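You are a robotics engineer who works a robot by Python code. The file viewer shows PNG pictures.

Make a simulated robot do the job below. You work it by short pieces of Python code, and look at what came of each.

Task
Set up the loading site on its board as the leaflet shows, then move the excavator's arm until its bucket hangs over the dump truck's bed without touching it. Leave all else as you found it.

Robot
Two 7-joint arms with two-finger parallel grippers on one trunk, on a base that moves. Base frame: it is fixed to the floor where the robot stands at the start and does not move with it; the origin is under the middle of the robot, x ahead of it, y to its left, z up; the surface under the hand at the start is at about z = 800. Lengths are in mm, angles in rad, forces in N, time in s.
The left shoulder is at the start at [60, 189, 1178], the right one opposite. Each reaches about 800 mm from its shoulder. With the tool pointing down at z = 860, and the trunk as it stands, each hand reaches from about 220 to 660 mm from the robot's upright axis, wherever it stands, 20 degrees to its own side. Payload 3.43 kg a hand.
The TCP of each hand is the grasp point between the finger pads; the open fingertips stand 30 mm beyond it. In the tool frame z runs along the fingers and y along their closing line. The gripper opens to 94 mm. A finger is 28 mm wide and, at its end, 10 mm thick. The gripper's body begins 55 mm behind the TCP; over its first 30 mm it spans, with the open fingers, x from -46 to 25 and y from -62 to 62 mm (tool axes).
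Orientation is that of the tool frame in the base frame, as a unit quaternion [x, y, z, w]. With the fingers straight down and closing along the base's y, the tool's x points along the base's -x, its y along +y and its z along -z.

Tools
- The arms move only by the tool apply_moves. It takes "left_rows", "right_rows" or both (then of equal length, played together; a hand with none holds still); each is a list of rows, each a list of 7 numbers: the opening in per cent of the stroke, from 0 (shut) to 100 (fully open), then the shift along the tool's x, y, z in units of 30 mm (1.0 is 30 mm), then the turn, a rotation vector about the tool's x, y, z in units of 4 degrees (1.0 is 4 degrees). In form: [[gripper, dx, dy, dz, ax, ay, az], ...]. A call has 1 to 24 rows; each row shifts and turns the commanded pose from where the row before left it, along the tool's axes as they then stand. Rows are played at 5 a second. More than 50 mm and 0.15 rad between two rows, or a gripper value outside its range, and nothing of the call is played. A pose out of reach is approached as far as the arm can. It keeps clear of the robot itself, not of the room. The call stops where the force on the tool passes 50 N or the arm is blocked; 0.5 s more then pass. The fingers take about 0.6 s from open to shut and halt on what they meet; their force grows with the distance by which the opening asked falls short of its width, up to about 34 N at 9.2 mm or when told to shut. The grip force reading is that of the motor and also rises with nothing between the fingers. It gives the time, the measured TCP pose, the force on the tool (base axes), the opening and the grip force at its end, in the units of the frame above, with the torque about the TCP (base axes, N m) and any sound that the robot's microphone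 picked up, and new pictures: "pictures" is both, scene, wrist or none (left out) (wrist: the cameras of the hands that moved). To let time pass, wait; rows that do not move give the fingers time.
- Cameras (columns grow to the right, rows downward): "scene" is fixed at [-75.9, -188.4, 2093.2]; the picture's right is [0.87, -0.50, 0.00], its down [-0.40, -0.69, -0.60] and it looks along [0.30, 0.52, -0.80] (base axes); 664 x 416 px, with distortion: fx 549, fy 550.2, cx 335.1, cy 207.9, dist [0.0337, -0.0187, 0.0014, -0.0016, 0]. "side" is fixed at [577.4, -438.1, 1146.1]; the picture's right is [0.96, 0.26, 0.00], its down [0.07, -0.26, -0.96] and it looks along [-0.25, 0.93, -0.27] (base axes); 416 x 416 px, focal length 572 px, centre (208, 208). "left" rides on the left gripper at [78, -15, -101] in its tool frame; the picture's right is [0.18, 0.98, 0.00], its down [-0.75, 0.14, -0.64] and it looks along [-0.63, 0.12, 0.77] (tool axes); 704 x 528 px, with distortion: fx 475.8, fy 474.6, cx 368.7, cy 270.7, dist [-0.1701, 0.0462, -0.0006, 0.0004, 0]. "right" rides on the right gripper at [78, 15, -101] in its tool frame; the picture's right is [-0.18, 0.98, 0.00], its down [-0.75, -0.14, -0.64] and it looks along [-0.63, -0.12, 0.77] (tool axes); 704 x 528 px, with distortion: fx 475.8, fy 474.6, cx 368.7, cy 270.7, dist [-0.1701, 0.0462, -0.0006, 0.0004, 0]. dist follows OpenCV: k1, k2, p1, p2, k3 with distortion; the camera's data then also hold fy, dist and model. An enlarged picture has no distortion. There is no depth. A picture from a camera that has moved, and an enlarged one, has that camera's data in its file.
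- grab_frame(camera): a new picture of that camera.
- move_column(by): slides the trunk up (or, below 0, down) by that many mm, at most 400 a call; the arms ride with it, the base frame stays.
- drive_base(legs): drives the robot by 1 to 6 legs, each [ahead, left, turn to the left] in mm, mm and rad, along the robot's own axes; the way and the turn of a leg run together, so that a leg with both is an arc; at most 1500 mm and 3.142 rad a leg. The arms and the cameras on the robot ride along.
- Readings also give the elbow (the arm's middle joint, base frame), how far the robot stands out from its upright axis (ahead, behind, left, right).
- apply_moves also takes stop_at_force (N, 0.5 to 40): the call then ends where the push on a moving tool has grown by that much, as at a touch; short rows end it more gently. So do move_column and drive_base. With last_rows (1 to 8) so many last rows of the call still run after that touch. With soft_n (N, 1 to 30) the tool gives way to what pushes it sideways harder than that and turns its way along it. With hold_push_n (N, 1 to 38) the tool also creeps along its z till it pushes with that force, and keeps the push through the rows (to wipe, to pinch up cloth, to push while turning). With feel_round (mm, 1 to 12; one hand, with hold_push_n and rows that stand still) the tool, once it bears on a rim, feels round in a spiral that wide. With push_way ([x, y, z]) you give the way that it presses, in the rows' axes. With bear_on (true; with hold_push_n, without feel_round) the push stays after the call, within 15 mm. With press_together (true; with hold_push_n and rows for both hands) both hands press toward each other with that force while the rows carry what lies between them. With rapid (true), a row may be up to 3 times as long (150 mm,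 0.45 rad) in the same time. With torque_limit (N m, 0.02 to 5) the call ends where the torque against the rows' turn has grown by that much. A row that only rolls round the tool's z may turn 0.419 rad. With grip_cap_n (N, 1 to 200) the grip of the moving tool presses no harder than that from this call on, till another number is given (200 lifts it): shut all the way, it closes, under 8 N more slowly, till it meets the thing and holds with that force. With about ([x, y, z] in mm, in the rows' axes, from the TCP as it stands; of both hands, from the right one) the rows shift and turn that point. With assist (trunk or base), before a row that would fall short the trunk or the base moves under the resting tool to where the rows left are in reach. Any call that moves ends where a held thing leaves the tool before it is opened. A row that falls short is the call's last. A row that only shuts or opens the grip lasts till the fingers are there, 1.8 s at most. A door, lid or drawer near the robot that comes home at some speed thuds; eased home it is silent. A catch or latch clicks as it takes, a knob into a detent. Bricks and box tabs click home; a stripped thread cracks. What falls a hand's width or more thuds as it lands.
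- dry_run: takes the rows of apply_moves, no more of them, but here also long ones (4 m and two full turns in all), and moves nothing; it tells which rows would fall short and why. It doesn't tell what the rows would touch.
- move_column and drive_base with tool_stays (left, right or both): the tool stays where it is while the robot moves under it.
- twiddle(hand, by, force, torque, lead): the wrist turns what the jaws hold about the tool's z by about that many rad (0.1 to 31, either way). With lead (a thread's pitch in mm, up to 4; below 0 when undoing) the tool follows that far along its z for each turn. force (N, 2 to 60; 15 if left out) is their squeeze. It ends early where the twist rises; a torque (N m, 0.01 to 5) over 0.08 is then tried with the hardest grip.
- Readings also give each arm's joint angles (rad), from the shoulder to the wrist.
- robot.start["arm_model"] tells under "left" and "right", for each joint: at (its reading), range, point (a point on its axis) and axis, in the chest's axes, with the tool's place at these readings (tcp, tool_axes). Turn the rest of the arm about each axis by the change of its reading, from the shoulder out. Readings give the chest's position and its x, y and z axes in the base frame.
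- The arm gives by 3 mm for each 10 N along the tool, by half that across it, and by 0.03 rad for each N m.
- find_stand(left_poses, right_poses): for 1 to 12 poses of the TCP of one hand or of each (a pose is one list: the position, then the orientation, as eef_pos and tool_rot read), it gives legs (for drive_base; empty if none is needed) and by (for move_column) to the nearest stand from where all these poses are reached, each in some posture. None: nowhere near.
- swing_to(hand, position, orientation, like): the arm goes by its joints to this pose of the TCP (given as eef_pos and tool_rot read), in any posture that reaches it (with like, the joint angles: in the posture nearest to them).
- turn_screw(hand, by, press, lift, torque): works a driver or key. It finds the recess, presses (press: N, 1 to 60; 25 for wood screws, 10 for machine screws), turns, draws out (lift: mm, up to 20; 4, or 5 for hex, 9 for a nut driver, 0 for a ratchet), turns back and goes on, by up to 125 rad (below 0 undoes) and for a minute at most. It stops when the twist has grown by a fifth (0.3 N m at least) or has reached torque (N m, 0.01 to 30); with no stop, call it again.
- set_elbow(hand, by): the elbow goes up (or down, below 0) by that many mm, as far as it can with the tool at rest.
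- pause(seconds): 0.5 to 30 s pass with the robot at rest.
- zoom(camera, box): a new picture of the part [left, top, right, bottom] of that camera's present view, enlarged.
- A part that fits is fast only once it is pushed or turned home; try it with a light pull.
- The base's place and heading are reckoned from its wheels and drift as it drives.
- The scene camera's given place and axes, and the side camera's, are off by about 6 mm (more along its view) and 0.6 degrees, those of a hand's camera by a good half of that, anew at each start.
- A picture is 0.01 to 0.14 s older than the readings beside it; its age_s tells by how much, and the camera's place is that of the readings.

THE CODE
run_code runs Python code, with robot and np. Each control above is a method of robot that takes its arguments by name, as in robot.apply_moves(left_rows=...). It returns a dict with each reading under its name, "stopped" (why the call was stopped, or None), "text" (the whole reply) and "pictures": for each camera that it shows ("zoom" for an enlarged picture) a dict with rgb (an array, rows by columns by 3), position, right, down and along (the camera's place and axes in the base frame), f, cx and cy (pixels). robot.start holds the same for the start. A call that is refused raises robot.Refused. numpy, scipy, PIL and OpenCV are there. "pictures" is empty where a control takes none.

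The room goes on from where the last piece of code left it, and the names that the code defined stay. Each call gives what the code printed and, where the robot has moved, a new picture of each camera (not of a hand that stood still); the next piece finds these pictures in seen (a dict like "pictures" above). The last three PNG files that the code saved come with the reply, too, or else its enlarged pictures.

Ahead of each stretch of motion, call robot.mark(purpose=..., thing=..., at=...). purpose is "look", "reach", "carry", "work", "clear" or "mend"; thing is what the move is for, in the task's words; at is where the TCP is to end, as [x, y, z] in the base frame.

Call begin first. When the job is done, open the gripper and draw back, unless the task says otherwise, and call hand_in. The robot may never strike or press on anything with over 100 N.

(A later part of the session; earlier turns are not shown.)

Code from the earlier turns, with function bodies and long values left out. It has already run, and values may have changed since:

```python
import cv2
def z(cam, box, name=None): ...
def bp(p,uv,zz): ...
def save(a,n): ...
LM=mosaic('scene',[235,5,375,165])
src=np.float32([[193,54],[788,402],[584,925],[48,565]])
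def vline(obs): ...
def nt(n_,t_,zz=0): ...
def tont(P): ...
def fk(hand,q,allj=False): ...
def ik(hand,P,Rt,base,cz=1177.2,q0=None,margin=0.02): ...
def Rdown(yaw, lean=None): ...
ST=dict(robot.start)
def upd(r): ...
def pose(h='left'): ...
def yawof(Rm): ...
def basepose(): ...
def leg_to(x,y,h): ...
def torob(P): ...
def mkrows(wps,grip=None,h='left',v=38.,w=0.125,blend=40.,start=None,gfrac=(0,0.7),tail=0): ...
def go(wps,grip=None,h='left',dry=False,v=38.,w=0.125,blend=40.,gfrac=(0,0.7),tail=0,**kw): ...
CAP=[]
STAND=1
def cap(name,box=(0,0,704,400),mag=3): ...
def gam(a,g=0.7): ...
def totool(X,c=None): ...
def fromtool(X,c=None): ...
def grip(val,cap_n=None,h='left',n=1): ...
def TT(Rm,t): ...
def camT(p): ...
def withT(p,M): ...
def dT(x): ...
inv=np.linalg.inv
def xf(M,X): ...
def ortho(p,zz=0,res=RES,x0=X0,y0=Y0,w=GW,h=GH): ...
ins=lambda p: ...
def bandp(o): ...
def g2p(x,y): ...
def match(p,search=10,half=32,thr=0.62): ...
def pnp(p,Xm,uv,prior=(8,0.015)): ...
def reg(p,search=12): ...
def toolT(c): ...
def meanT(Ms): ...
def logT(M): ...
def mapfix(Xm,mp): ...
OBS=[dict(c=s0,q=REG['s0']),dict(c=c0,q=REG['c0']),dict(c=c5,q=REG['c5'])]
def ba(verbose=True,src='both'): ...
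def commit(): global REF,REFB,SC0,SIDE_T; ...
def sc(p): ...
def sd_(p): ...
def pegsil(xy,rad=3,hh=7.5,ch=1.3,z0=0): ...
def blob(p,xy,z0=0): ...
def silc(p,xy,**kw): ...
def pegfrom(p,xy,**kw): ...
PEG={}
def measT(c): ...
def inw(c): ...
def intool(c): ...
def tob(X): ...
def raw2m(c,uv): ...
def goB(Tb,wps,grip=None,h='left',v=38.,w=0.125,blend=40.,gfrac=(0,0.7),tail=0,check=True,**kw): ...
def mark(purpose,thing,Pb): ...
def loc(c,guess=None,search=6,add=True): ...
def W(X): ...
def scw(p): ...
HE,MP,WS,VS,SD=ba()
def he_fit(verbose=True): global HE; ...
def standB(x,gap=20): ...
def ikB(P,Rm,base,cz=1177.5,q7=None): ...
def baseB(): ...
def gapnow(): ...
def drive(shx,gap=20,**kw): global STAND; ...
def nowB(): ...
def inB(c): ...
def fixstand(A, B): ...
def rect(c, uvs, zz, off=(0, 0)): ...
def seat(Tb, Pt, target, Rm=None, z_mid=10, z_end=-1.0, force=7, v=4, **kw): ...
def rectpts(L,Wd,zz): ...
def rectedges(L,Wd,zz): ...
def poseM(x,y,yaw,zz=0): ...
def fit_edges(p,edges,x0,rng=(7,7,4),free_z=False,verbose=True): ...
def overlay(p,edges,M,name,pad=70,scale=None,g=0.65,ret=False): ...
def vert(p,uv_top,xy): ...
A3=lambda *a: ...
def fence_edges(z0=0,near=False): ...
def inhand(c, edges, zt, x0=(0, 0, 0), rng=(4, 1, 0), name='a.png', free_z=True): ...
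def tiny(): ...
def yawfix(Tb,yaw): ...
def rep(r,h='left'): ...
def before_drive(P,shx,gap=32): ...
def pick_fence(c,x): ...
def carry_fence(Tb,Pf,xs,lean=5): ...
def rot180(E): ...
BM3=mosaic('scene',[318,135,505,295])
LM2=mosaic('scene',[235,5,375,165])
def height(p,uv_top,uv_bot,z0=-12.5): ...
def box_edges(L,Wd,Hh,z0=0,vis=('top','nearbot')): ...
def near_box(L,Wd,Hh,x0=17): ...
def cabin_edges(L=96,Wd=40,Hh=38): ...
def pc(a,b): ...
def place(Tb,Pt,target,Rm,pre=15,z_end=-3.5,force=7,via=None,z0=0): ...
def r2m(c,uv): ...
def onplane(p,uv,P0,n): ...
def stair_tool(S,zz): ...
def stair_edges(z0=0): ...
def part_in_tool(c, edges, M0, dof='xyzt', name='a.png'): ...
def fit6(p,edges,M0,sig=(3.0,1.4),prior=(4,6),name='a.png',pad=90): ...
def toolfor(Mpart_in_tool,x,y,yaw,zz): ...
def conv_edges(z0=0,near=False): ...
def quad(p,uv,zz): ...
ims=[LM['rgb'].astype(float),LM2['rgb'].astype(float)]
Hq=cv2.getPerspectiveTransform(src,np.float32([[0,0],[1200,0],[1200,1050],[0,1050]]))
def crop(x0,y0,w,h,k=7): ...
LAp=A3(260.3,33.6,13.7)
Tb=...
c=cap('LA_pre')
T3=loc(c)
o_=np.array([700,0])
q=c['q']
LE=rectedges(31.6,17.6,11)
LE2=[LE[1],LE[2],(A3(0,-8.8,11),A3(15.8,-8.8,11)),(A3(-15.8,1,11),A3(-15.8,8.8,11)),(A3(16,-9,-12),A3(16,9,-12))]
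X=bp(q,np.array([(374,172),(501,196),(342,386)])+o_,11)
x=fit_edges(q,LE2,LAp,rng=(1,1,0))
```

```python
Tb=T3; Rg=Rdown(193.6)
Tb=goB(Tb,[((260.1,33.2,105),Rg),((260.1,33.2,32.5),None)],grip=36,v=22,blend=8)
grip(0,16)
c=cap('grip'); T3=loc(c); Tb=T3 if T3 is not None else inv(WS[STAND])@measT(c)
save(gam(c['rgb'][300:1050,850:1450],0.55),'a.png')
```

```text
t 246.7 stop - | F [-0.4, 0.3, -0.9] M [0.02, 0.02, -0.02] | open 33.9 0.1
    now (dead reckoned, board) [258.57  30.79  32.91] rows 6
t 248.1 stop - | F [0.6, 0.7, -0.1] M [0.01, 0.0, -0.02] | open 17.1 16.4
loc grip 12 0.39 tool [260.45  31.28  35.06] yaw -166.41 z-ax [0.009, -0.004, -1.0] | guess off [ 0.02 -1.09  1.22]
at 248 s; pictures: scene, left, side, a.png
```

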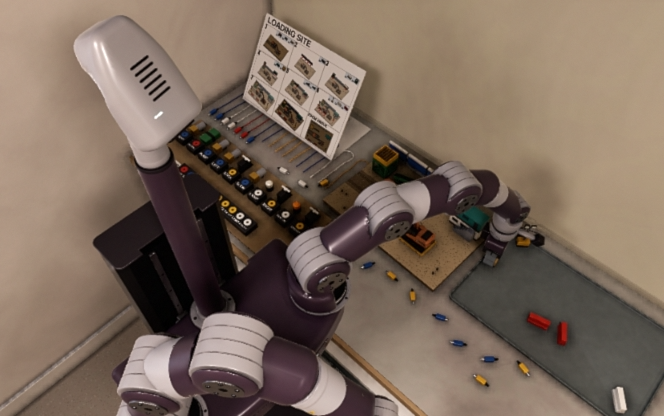

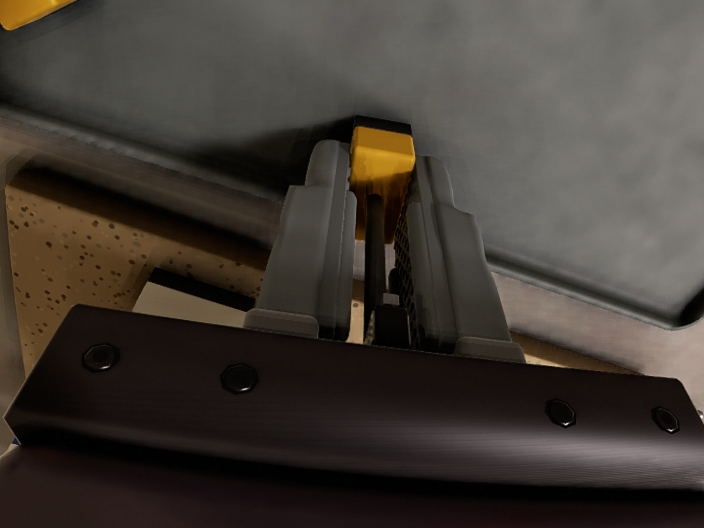

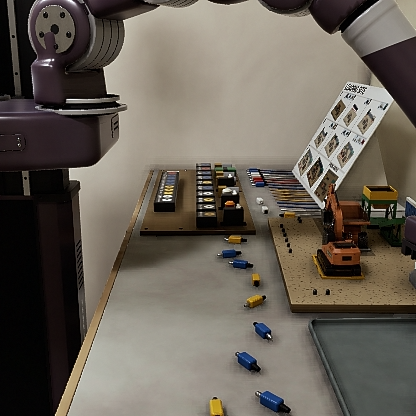

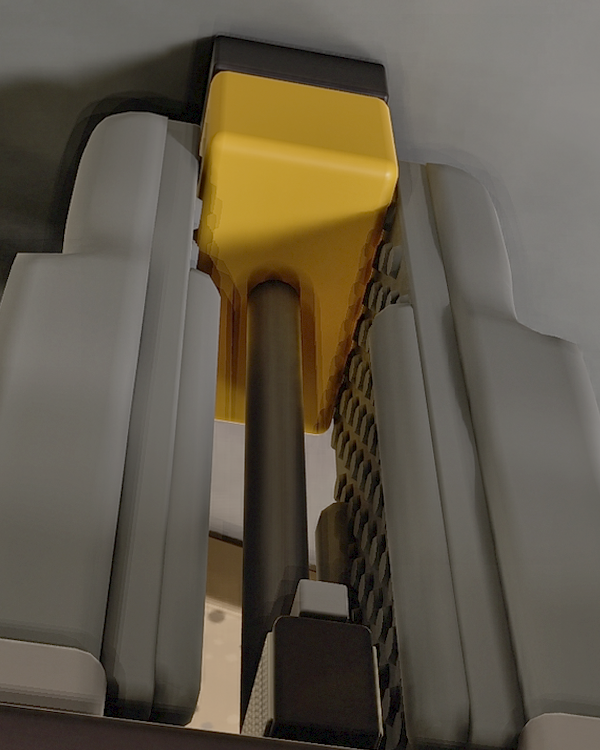

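```python
OBS.pop(); c.pop('Tb'); Tb=inv(WS[STAND])@measT(c); print(Tb[:3,3])
o_=np.array([850,300]); it=intool(c)
for zz in [44,45,46]:
    X=bp(it,np.array([(214,35),(385,64)])+o_,zz); Y=bp(it,np.array([(275,428)])+o_,zz-22.4); Z=bp(it,np.array([(274,281)])+o_,zz-23); print(zz,X.mean(0),np.linalg.norm(X[1]-X[0]),'far',Y,'pole',Z)
```

```text
[260.42  32.38  33.84]
44 [17.66 -0.51 44.  ] 17.879039701541377 far [-13.97   2.86  21.6 ] pole [ 3.78 -0.62 21.  ]
45 [17.27 -0.42 45.  ] 18.004087363492115 far [-14.7   3.   22.6] pole [ 3.19 -0.51 22.  ]
46 [16.87 -0.32 46.  ] 18.12913502544285 far [-15.43   3.14  23.6 ] pole [ 2.61 -0.4  23.  ]
at 248 s; pictures: none, as the robot has not moved
```

```python
Pl=A3(0.9,-0.35,45.5); tgt=pc('lLa','lLb'); print(tgt)
mark('carry','lamp',(tgt[0],tgt[1],45.5))
Rp=Rdown(180); t=A3(*tgt,0)-Rp@Pl
Tb=goB(Tb,[(Tb[:3,3]+[3,-6,45],Tb[:3,:3]),((215,-130,92),Rdown(188)),((60,-175,95),Rdown(184)),((-130,-150,92),Rp),(t+[0,-3,36],Rp),(t+[0,0,16],Rp)],v=42,blend=40)
c=cap('over'); Tb=loc(c); print('seat',xf(Tb,Pl))
for k in ['lLa','lLb','b1a','b1b']: print(k,PEG[k],pegfrom(sc(BM3),PEG[k]))
save(gam(c['rgb'][300:1050,850:1450],0.55),'a.png')
```

```text
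[-181.24  -87.95]
t 252.9 stop - | F [-0.4, 0.1, -0.2] M [0.02, -0.01, 0.0] | open 17.0 16.2
    now (dead reckoned, board) [-183.26  -88.81   59.43] rows 18
loc over 69 0.51 tool [-183.61  -87.96   58.99] yaw -179.74 z-ax [-0.001, 0.004, -1.0] | guess off [-0.47  0.03  0.21]
seat [-182.74  -87.44   13.49]
lLa [-190.21  -87.9 ] (array([-190.2 ,  -87.93]), np.float64(0.7))
lLb [-172.26  -88.  ] (array([-172.32,  -87.95]), np.float64(0.71))
b1a [-140.29 -127.91] (array([-140.26, -127.9 ]), np.float64(0.72))
b1b [-110.25 -127.86] (array([-110.26, -127.82]), np.float64(0.71))
at 253 s; pictures: scene, left, side, a.png
```

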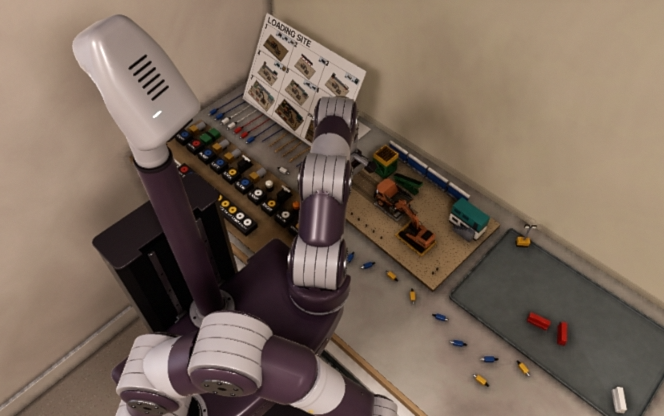

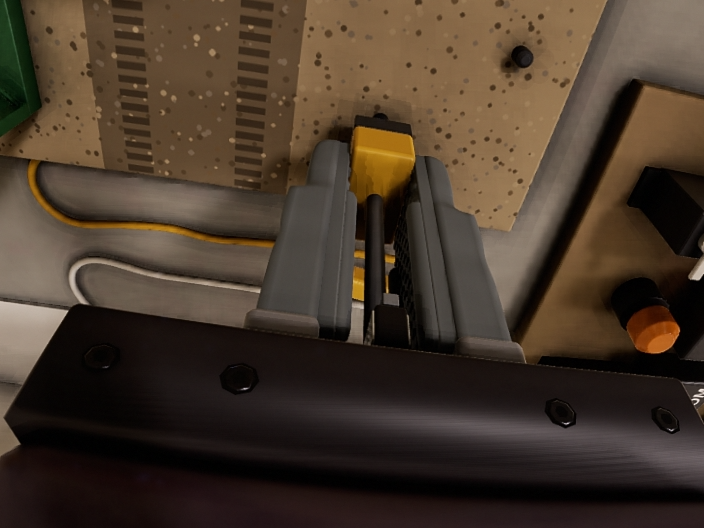

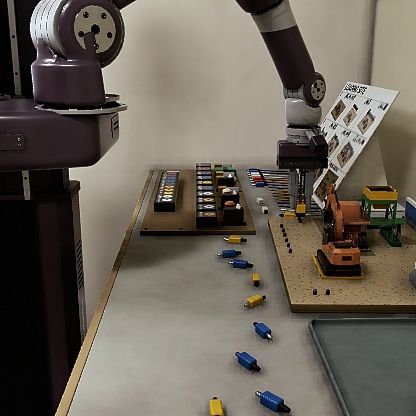

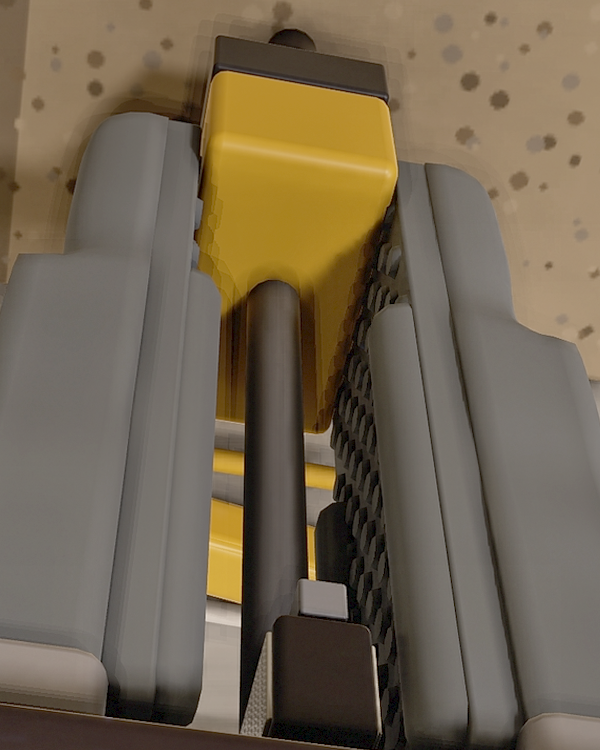

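```python
Tb=goB(Tb,[(t+[0,0,10],Rp),(t+[0,0,-3.5],None)],v=4,blend=1,stop_at_force=7,check=False)
c=cap('down'); T3=loc(c); Tb=Tb if T3 is None else T3; print('seat',xf(Tb,Pl))
p=z('side',[280,180,330,230]); save(gam(p['rgb'],0.6),'b.png')
```

```text
t 255.1 stop stopped in row 7 (left hand): the force on the tool changed by as much as was asked; the c | F [-0.8, 0.3, 1.0] M [0.06, 0.02, -0.01] | open 17.0 16.2
    now (dead reckoned, board) [-182.41  -88.79   45.38] rows 7
loc down 65 0.5 tool [-182.4   -88.28   45.39] yaw 179.79 z-ax [-0.002, -0.0, -1.0] | guess off [-0.33  0.92  0.14]
seat [-181.57  -87.93   -0.11]
at 255 s; pictures: scene, left, side, b.png
```

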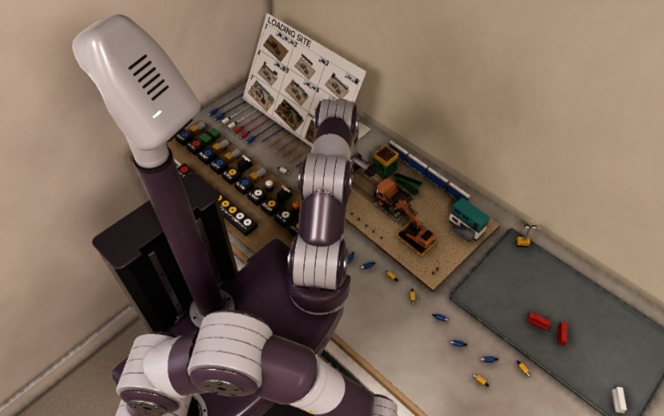

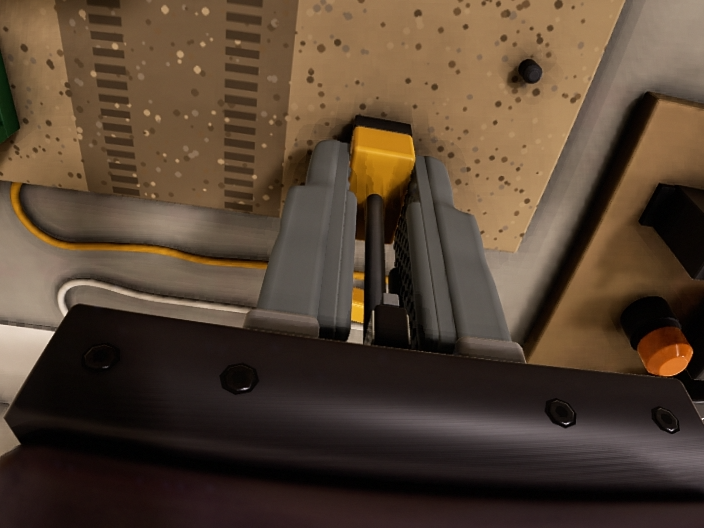

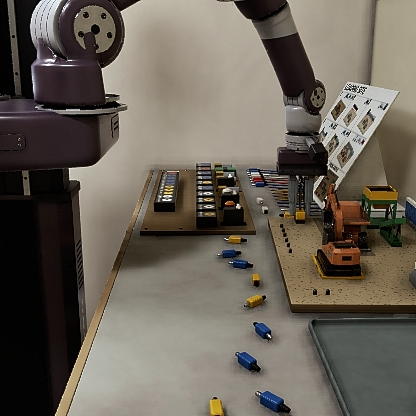

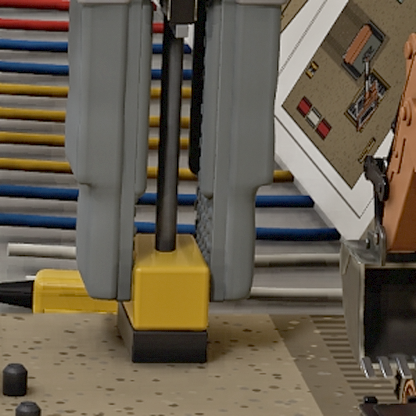

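```python
mark('clear','lamp',(-135,-92,88))
r=grip(38)
B1=A3(451,-28,16.2)
mark('reach','red barrier',(B1[0],B1[1],33))
Tb=goB(Tb,[((-176,-88,72),Tb[:3,:3]),((-130,-90,90),None),((-70,-165,95),Rdown(183)),((220,-140,90),Rdown(190)),((B1[0],B1[1],68),Rdown(196.2))],grip=36,v=45,blend=25)
c=cap('B1_pre'); 
def bar_edges(z0=0,near=False):
    E=rectedges(50,11.5,26+z0)
    if near: E=[(A3(15,-5.75,26+z0),A3(25,-5.75,26+z0)),(A3(15,5.75,26+z0),A3(25,5.75,26+z0)),E[1],E[3]]
    return E+[E[1] if not near else E[2]]+[(A3(25,-9,z0),A3(25,9,z0))]
x=fit_edges(inB(c),bar_edges(-12),B1,rng=(3,3,2),free_z=True); overlay(inB(c),bar_edges(-12),poseM(*x),'a.png',pad=60)
```

```text
t 255.6 stop - | F [0.2, 0.1, 0.2] M [-0.02, 0.0, -0.01] | open 36.5 0.1
t 260.4 stop - | F [0.9, 0.0, -0.5] M [0.0, -0.01, 0.0] | open 34.2 0.1
    now (dead reckoned, board) [450.27 -29.12  68.68] rows 18
fit [450.53 -27.24  16.13  -1.04] score 1.22 moved [-0.47  0.76 -0.07]
at 260 s; pictures: scene, left, side, a.png
```

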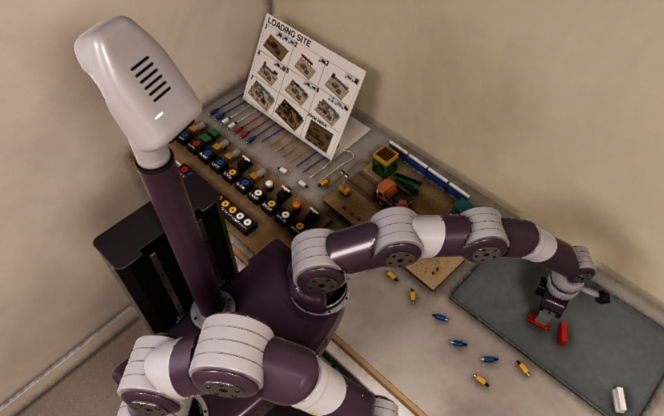

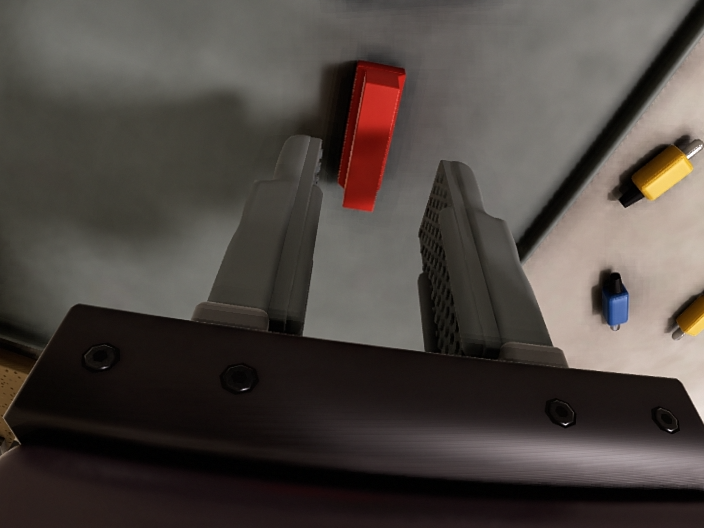

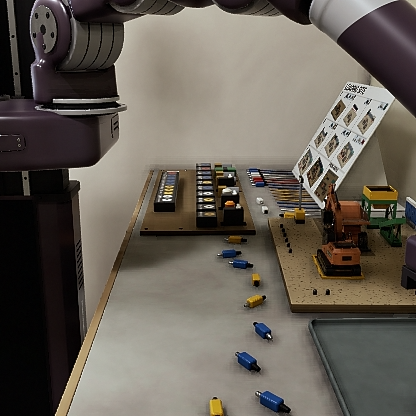

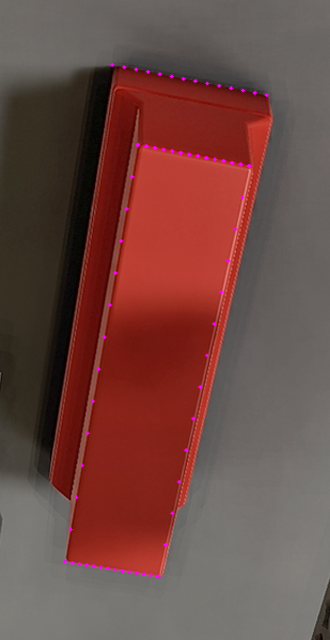

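```python
print(x, STAND, nowB()[:3,3], yawof(nowB()[:3,:3]))
```

```text
[450.53 -27.24  16.13  -1.04] 14 [451.08 -28.98  71.77] -163.7403869258778
at 260 s; pictures: none, as the robot has not moved
```

```python
s=robot.grab_frame(camera='scene')['pictures']['scene']
from PIL import Image
Image.fromarray(s['rgb']).resize((1328,832),Image.LANCZOS).save('s.png')
Image.fromarray(c['rgb']).resize((1056,600)).save('c.png')
Tb=inv(WS[STAND])@measT(c); print(Tb.round(3)); print(c.get('Tb'))
```

```text
[[  0.96   0.28   0.01 452.12]
 [  0.28  -0.96  -0.   -28.59]
 [  0.     0.    -1.    71.94]
 [  0.     0.     0.     1.  ]]
None
at 260 s; pictures: s.png, c.png
```

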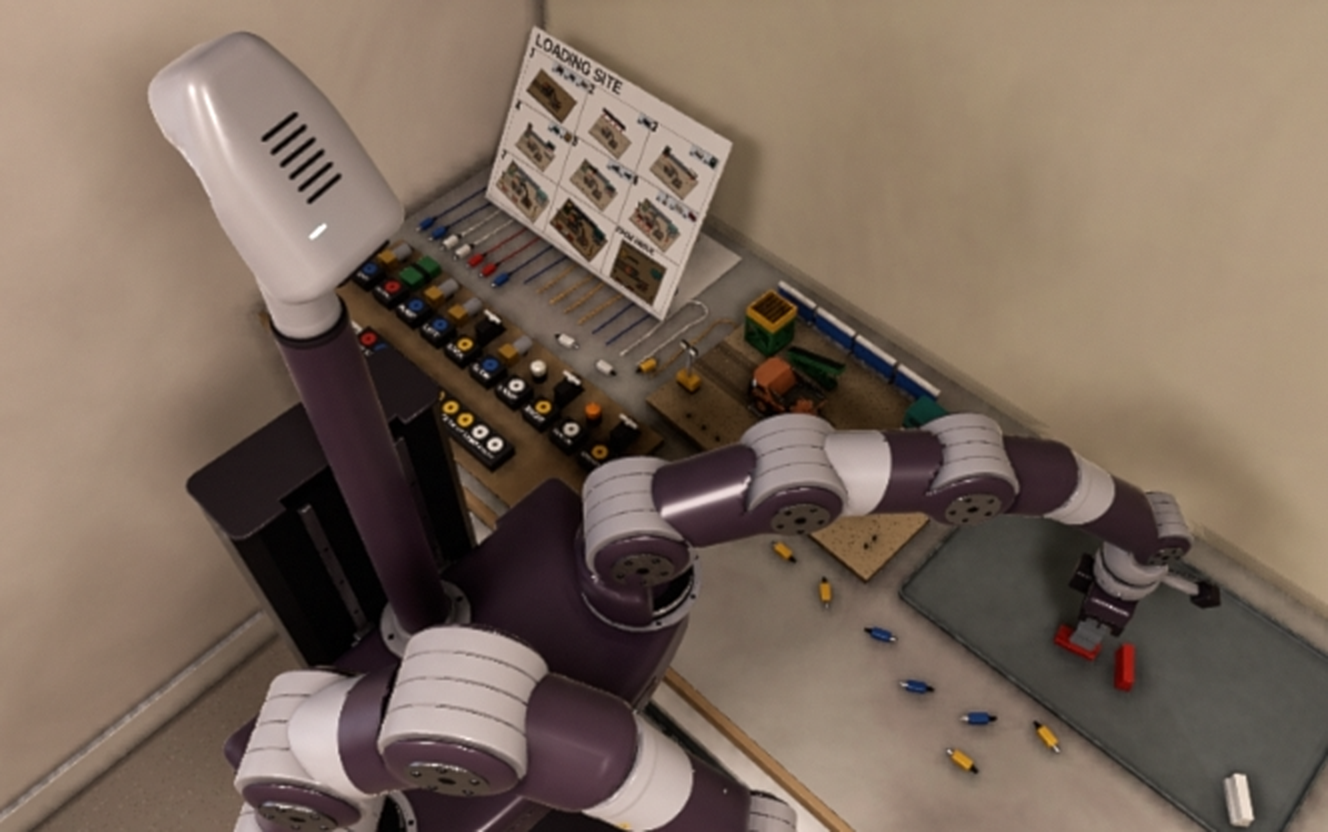

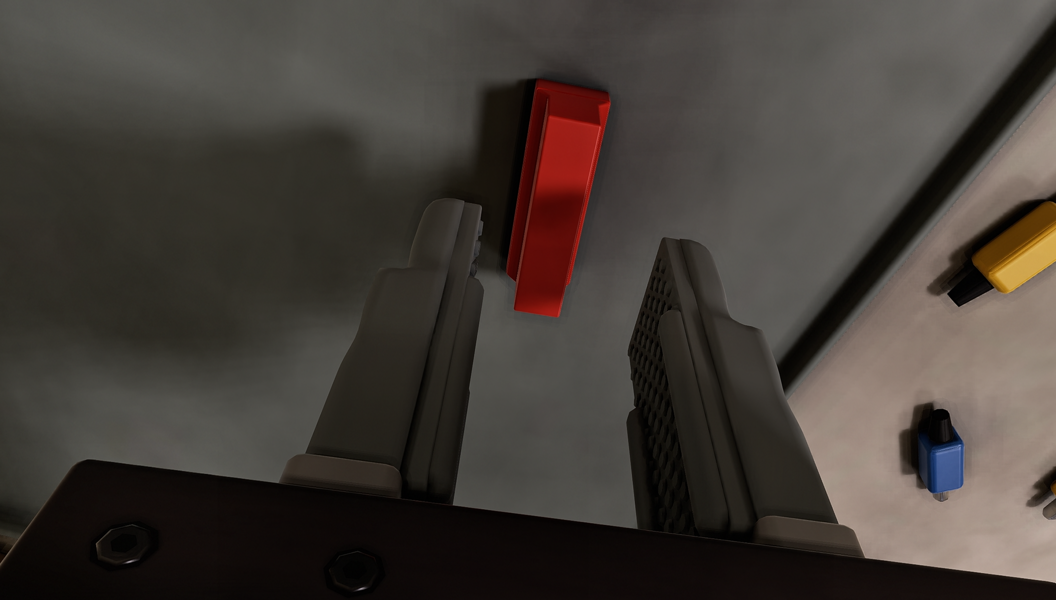

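```python
mark('reach','red barrier',[x[0],x[1],32.5])
Tb=goB(Tb,[(A3(x[0],x[1],32.5),Rdown(180+x[2]))],v=14)
grip(0,16)
c=cap('B1_held'); Tb=inv(WS[STAND])@measT(c); print(Tb[:3,3])
Pt,ya=inhand(c,bar_edges(near=True),Tb[2,3]+12,rng=(4,2,2))
```

```text
t 261.9 stop - | F [0.7, -0.5, -0.4] M [0.02, 0.01, -0.02] | open 34.2 0.1
    now (dead reckoned, board) [452.6  -26.32  31.74] rows 5
t 263.9 stop - | F [-0.2, -0.4, 0.9] M [0.01, 0.03, 0.03] | open 11.1 15.0
[451.89 -26.34  31.1 ]
in hand [-0.87  0.03 43.88] yaw 0.03
at 264 s; pictures: scene, left, side, a.png
```

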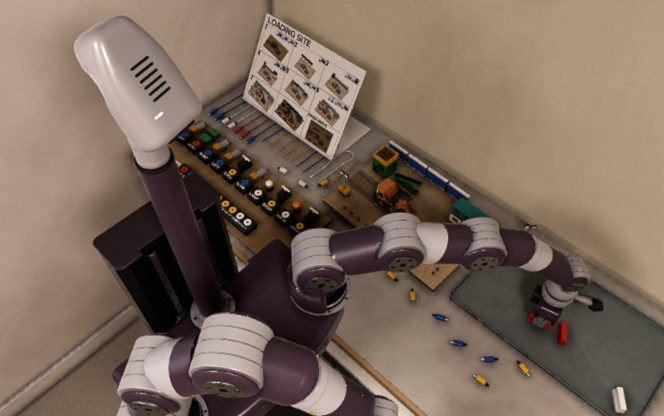

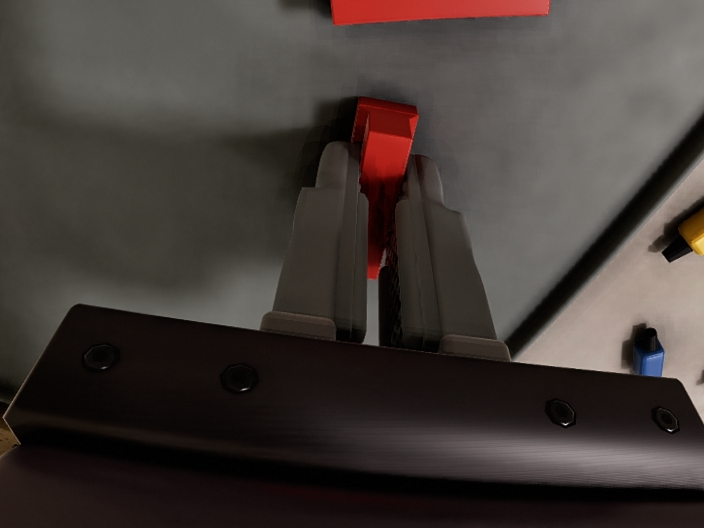

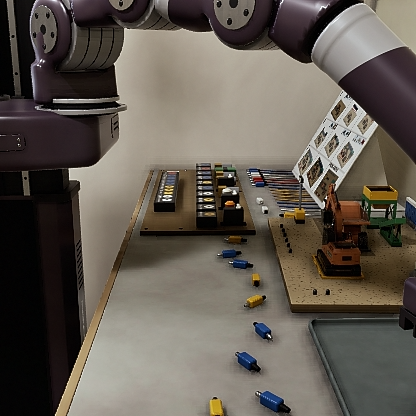

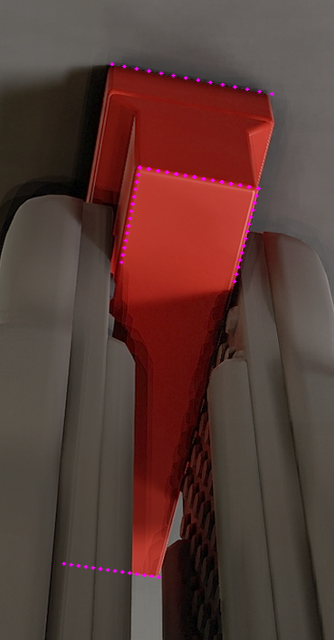

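```python
tg=pc('b1a','b1b'); print(tg, PEG['b1a'],PEG['b1b'])
mark('carry','red barrier',[tg[0],tg[1],44])
Rm=Rdown(180)
Tb=place(Tb,Pt,tg,Rm,pre=15,via=[(A3(446,-32,84),None),(A3(190,-146,88),Rm),(A3(-85,-140,84),Rm)])
Image.fromarray(CAP[-1]['rgb']).resize((1056,600)).save('c.png')
```

```text
[-125.27 -127.88] [-140.29 -127.91] [-110.25 -127.86]
t 269.7 stop - | F [-0.9, 0.5, -0.6] M [0.04, 0.03, -0.03] | open 11.0 13.9
    now (dead reckoned, board) [-123.82 -127.71   59.35] rows 24
loc over 85 0.39 tool [-126.7  -127.53   59.9 ] yaw 179.98 z-ax [-0.004, 0.005, -1.0] | guess off [-1.72  0.8  -0.27]
seat over [-127.72 -127.37   16.02]
t 271.4 stop stopped in row 6 (left hand): the force on the tool changed by as much as was asked; the c | F [-1.1, 1.7, -0.1] M [0.04, 0.03, 0.04] | open 11.0 14.4
    now (dead reckoned, board) [-125.99 -126.76   49.01] rows 7
loc down 82 0.57 tool [-124.64 -127.28   48.03] yaw -180.0 z-ax [0.002, -0.003, -1.0] | guess off [-1.35  0.22 -0.64]
seat [-125.4  -127.46    4.14]
at 271 s; pictures: scene, left, side, c.png
```

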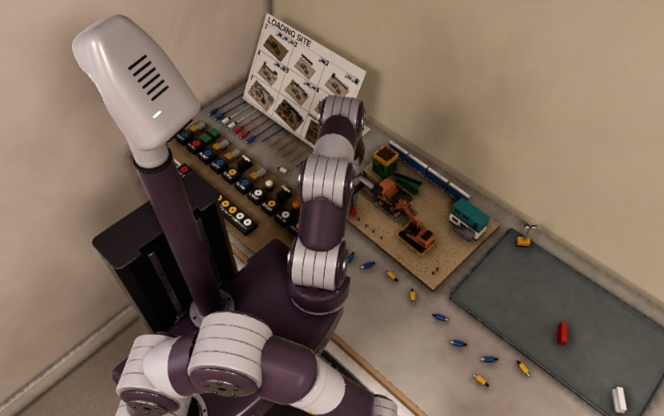

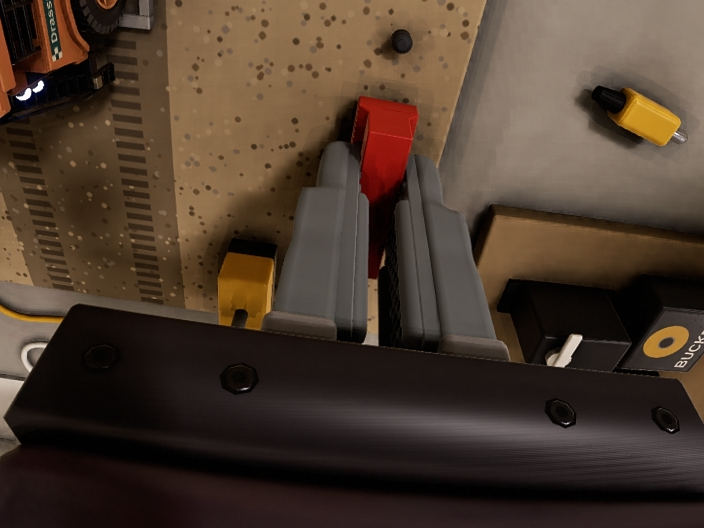

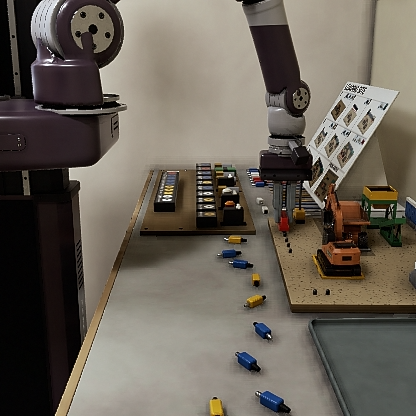

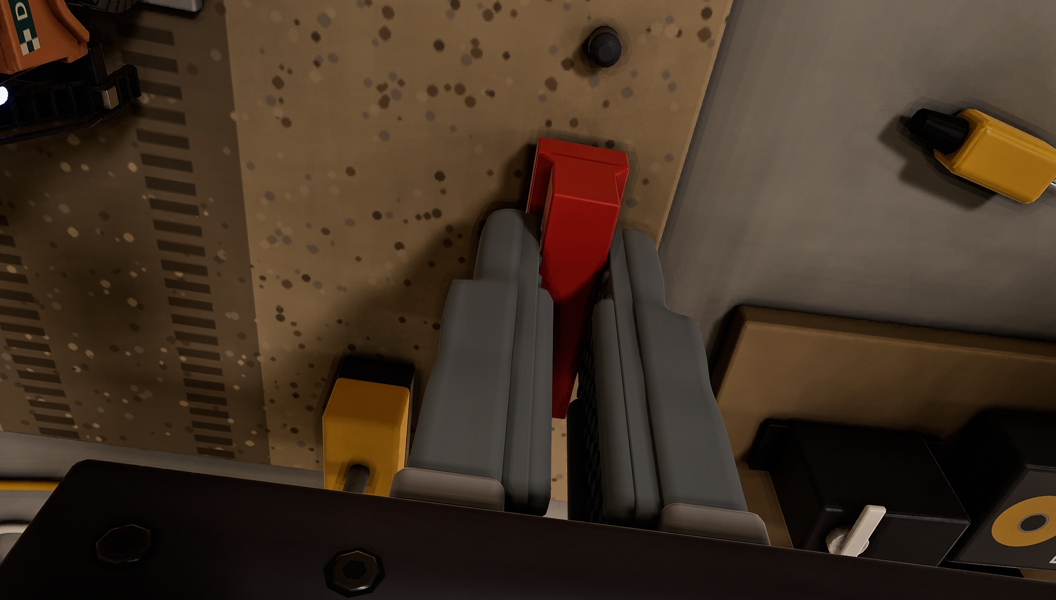

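```python
print(ST['text'] if 'text' in ST else ST.keys())
z1=robot.zoom(camera='side',box=[250,140,330,240])['pictures']['zoom']
Image.fromarray(z1['rgb']).save('a.png')
z2=robot.zoom(camera='side',box=[265,200,315,250])['pictures']['zoom']
Image.fromarray(z2['rgb']).save('b.png')
c=CAP[-1]
Pt2,ya2=inhand(c,bar_edges(near=True),43.9,rng=(3,2,2),name='c.png')
```

```text
t: 271.4
left_eef_pos: [424.7, 612.2, 863.4]
left_tool_rot: [0.788, -0.615, 0.0, 0.002]
left_contact_force: [-1.1, 1.7, -0.1]
left_moment: [0.04, 0.03, 0.04]
left_opening: 11.0
left_grip_force: 14.4
left_joint angles: [2.154, 0.67, 0.651, 1.44, 0.0, 0.382, 0.955]
left_elbow: [339.2, 509.9, 1308.3]
right_eef_pos: [86.5, -10.2, 1038.4]
right_tool_rot: [0.601, 0.799, -0.001, -0.001]
right_contact_force: [0.2, 0.2, 0.8]
right_moment: [-0.04, 0.01, 0.0]
right_opening: 94.2
right_grip_force: 0.1
right_joint angles: [-0.628, 0.295, 0.326, 1.876, 0.0, 0.644, 0.628]
right_elbow: [-66.7, 108.1, 1437.6]
left joints allow a turn about the tool's z of: [3.84, -1.92]
trunk travel left (down, up): [-750.0, 240.0]
robot x, y, heading: [-28.5, 318.4, -1.284]
stands out: [403.0, 256.0, 573.0, 279.0]
chest position: [-29.5, 319.4, 1177.7]
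chest axes: [[0.277, -0.9609, 0.0005], [0.9609, 0.277, -0.0015], [0.0013, 0.0009, 1.0]]
stops so far: 2
stopped in row 6 (left hand): the force on the tool changed by as much as was asked; the commanded pose now lies on the row's line, as far along as the tool got
in hand [-0.93 -0.08 43.97] yaw -0.03
at 271 s; pictures: a.png, b.png, c.png
```

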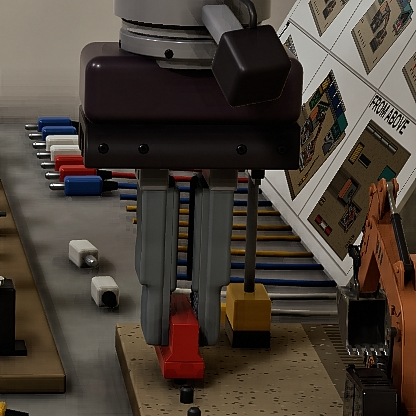

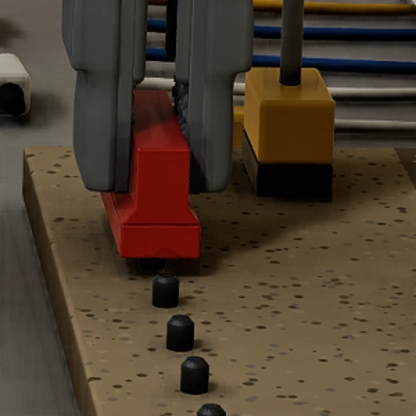

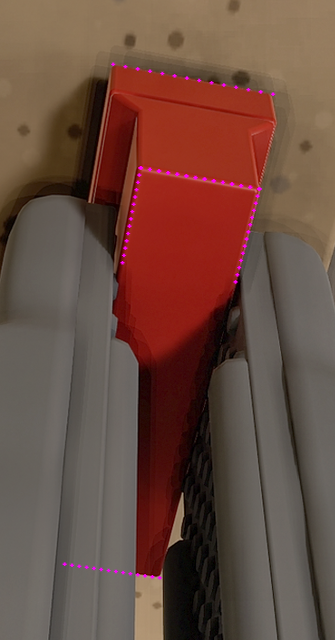

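```python
mark('carry','red barrier',[tg[0],tg[1],44])
Tb=goB(Tb,[(Tb[:3,3]+[-0.3,-0.3,-6.5],None)],v=2.2,stop_at_force=8,soft_n=2,check=False)
c=cap('down'); T3=loc(c); Tb=T3; print('seat',xf(Tb,Pt))
z2=robot.zoom(camera='side',box=[265,200,315,250])['pictures']['zoom']
Image.fromarray(z2['rgb']).save('b.png')
```

```text
t 272.6 stop - | F [-1.3, 1.1, 1.6] M [0.04, 0.02, 0.05] | open 11.0 14.3
    now (dead reckoned, board) [-124.3  -130.05   43.23] rows 5
loc down 78 0.6 tool [-124.61 -127.3    43.14] yaw 179.99 z-ax [0.002, -0.003, -1.0] | guess off [-1.46  1.78 -0.64]
seat [-125.38 -127.47   -0.74]
at 273 s; pictures: scene, left, side, b.png
```

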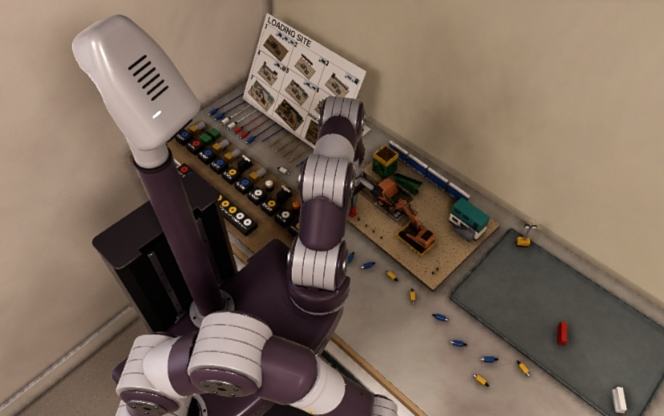

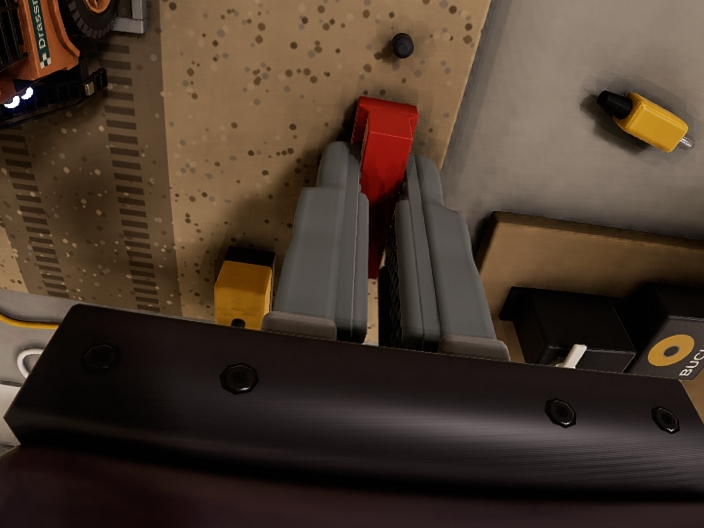

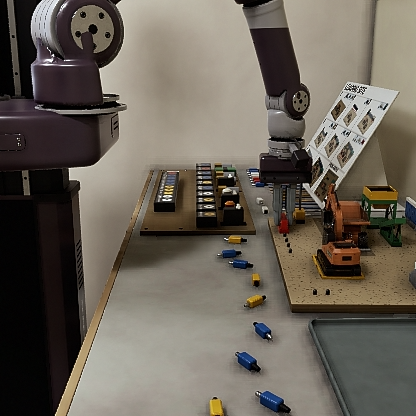

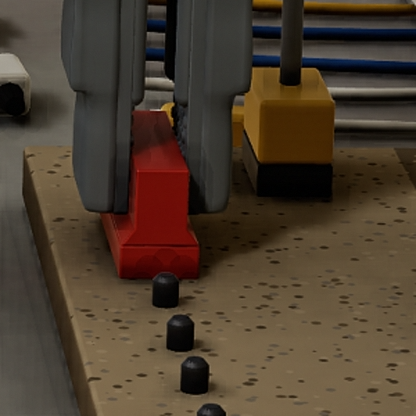

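```python
mark('clear','red barrier',[-124.6,-130,85])
grip(28)
Pp=A3(511,-14,72); Pd=before_drive(Pp,295,38); print(Pd)
mark('reach','second red barrier',Pd)
Tb=goB(Tb,[(A3(-124,-130,88),None),(A3(190,-150,98),Rdown(84)),(Pd,Rdown(30.8))],grip=80,gfrac=(0.2,0.8),blend=25,w=0.135,v=42)
mark('reach','second red barrier',Pp)
r=drive(295,38)
c=cap('B2_pre'); Tb=inv(WS[STAND])@measT(c); print(Tb[:3,3],yawof(Tb[:3,:3]))
x=fit_edges(withT(c,Tb@HE),bar_edges(-13),(511,-14,120.8),rng=(9,9,4),free_z=False)
overlay(withT(c,Tb@HE),bar_edges(-13),poseM(*x),'a.png')
```

```text
t 273.2 stop - | F [0.4, 0.5, 0.8] M [0.0, 0.03, -0.01] | open 26.3 0.0
[317.1  -16.97  72.  ]
t 278.3 stop - | F [-0.7, -0.9, 0.9] M [0.02, -0.03, -0.01] | open 75.3 0.0
    now (dead reckoned, board) [317.5  -18.51  73.08] rows 23
leg [190.88  -3.34  -0.01] stop None t 280.3 base [ 239.82 -641.47    0.04] gap,head [45.46 -0.11] out [406.0, 253.0, 667.0, 278.0] chest z 1177.2
['stops so far: 2']
[513.3  -15.39  69.89] 30.553585140126128
fit [511.17 -13.22 120.86] score 0.95 moved [0.17 0.78 0.06]
at 280 s; pictures: scene, right, left, side, a.png
```

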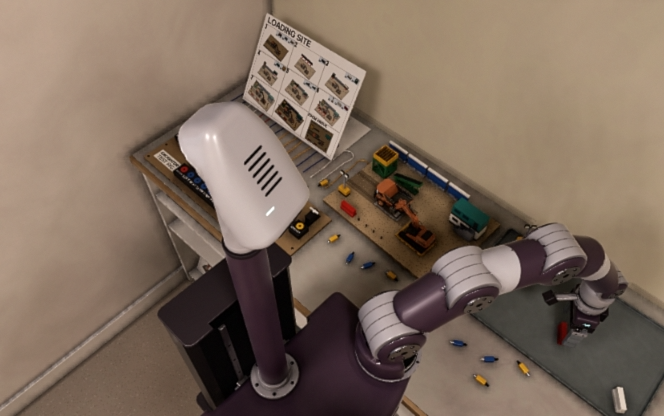

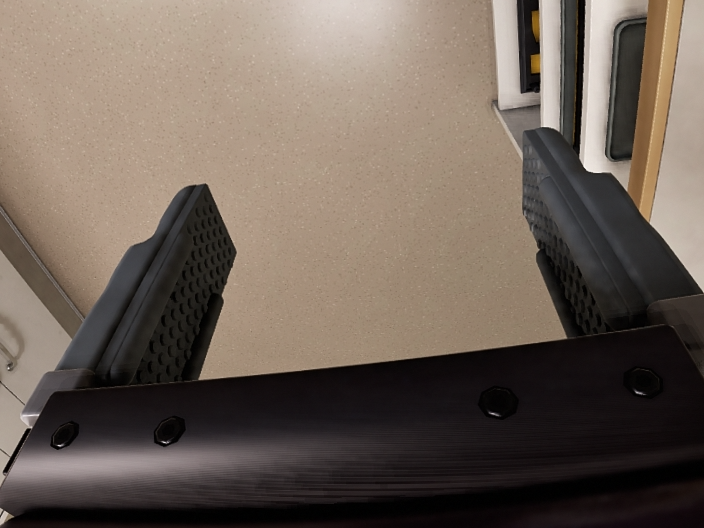

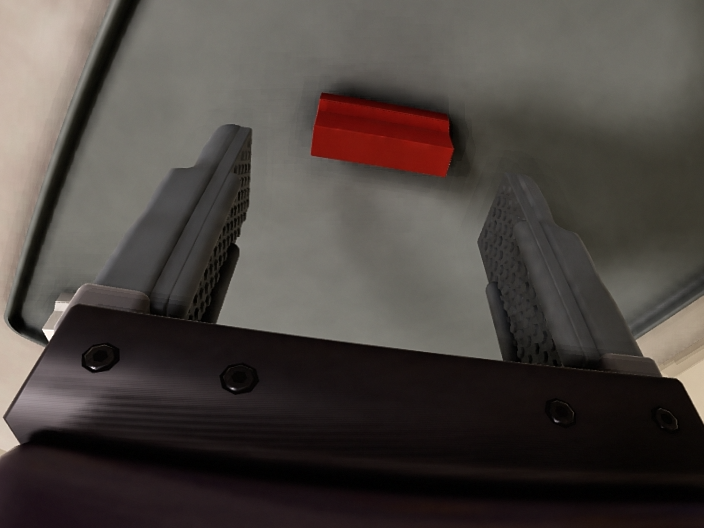

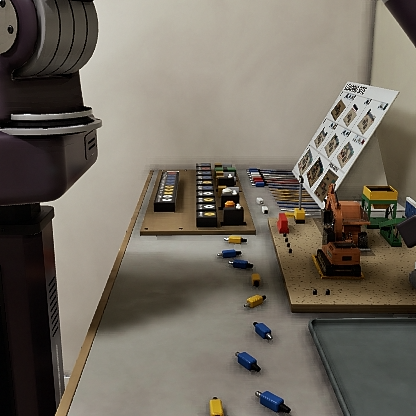

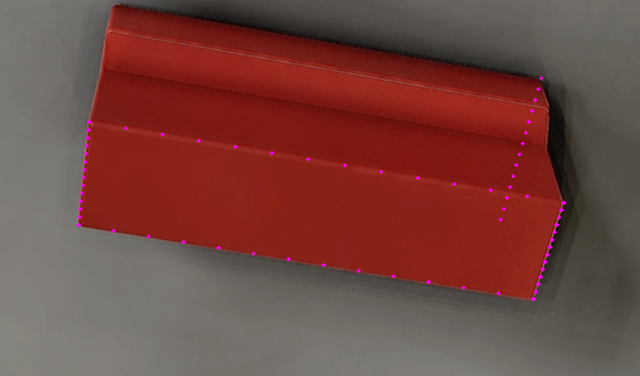

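```python
yw=x[2]-90; d=np.array([np.cos(np.radians(yw)),np.sin(np.radians(yw))])
G=np.r_[x[:2]-3*d,31.5]
mark('reach','second red barrier',G)
Tb=goB(Tb,[(G,Rdown(yw))],v=14,grip=70)
grip(0,16)
c=cap('B2_held'); Tb=inv(WS[STAND])@measT(c); print(Tb[:3,3])
def bar_side():
    return [(A3(5.75,-22,26),A3(5.75,22,26)),(A3(-5.75,-22,26),A3(-5.75,22,26)),(A3(9,-22,0),A3(9,22,0))]
Pt,ya=inhand(c,bar_side()+[(A3(-5.75,25,26),A3(5.75,25,26)),(A3(-5.75,-25,26),A3(5.75,-25,26))],Tb[2,3]+13,x0=(-3,0,0),rng=(3,0,2),free_z=False)
```

```text
t 282.4 stop - | F [0.0, 0.4, 0.4] M [0.0, -0.02, 0.03] | open 65.7 0.0
    now (dead reckoned, board) [506.03 -15.12  32.6 ] rows 5
t 283.8 stop - | F [0.6, 0.1, -0.1] M [0.02, -0.07, 0.01] | open 49.1 16.5
[506.6  -15.14  33.19]
in hand [-5.74 -0.15 46.19] yaw -0.12
at 284 s; pictures: scene, left, side, a.png
```

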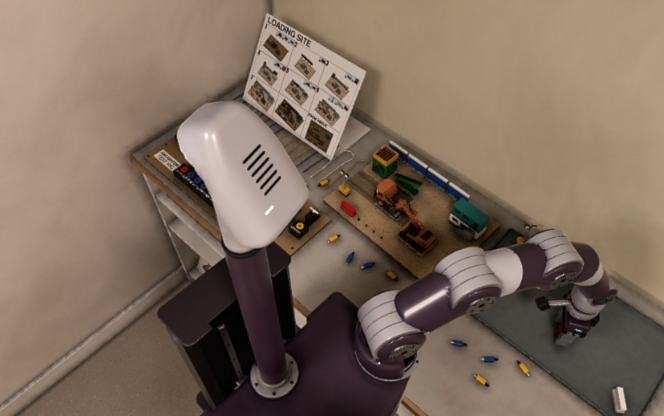

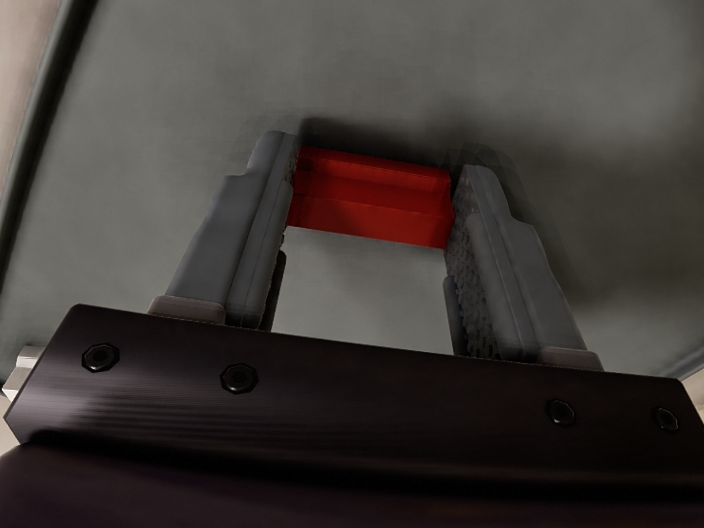

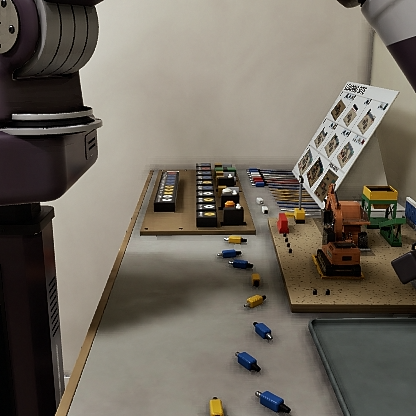

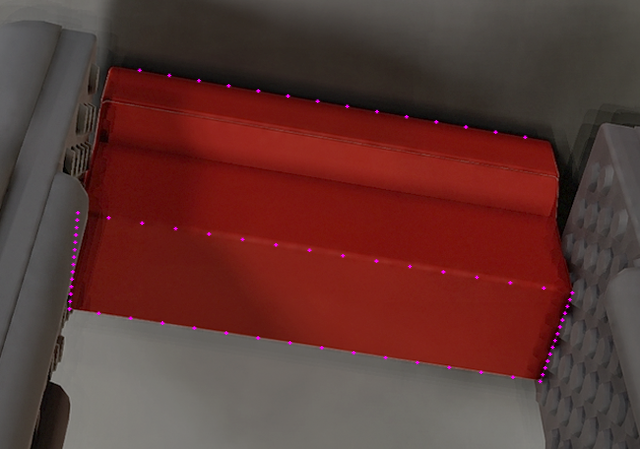

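```python
Pt=A3(-5.3,-0.1,45.4)
tg=pc('b3a','b3b'); mark('carry','second red barrier',[tg[0],tg[1]-5.3,45])
Rm=Rdown(90)
t=A3(tg[0],tg[1],0)-Rm@Pt; print(t)
Tb=goB(Tb,[(A3(502,-20,82),None),(A3(230,-150,90),Rm),(A3(20,-150,80),Rm),(t+[0,-2,17],Rm)],v=32,blend=20)
c=cap('over'); T2=loc(c,search=12); print('seat over',xf(T2,Pt)); he_fit(False)
Pt2,ya=inhand(c,bar_side()+[(A3(-5.75,25,26),A3(5.75,25,26)),(A3(-5.75,-25,26),A3(5.75,-25,26))],46.19,x0=(-5.7,0,0),rng=(3,0,2),free_z=False)
```

```text
[  -9.42 -132.98   45.4 ]
left hand would fall short: row 19, 20 (row 19: joint 1 at its end (1 is at the shoulder); short by 21.0 mm and 0.0 rad; no clear posture reaches the last pose from here; it does with the base -100.0 mm ahead and 0.0 to the left; it does with the tool turned by [-0.07, 0.262, 0.0] rad about the base axes; with assist the robot looks for a place from which the rows are in reach)
Traceback (most recent call last):
  File "code122", line 5, in <module>
    Tb=goB(Tb,[(A3(502,-20,82),None),(A3(230,-150,90),Rm),(A3(20,-150,80),Rm),(t+[0,-2,17],Rm)],v=32,blend=20)
  File "code36", line 6, in goB
    if 'fall short' in d['text']: print(d['text']); raise RuntimeError('would fall short')
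                                                    ^^^^^^^^^^^^^^^^^^^^^^^^^^^^^^^^^^^^^^
RuntimeError: would fall short
at 284 s; pictures: scene, side
```

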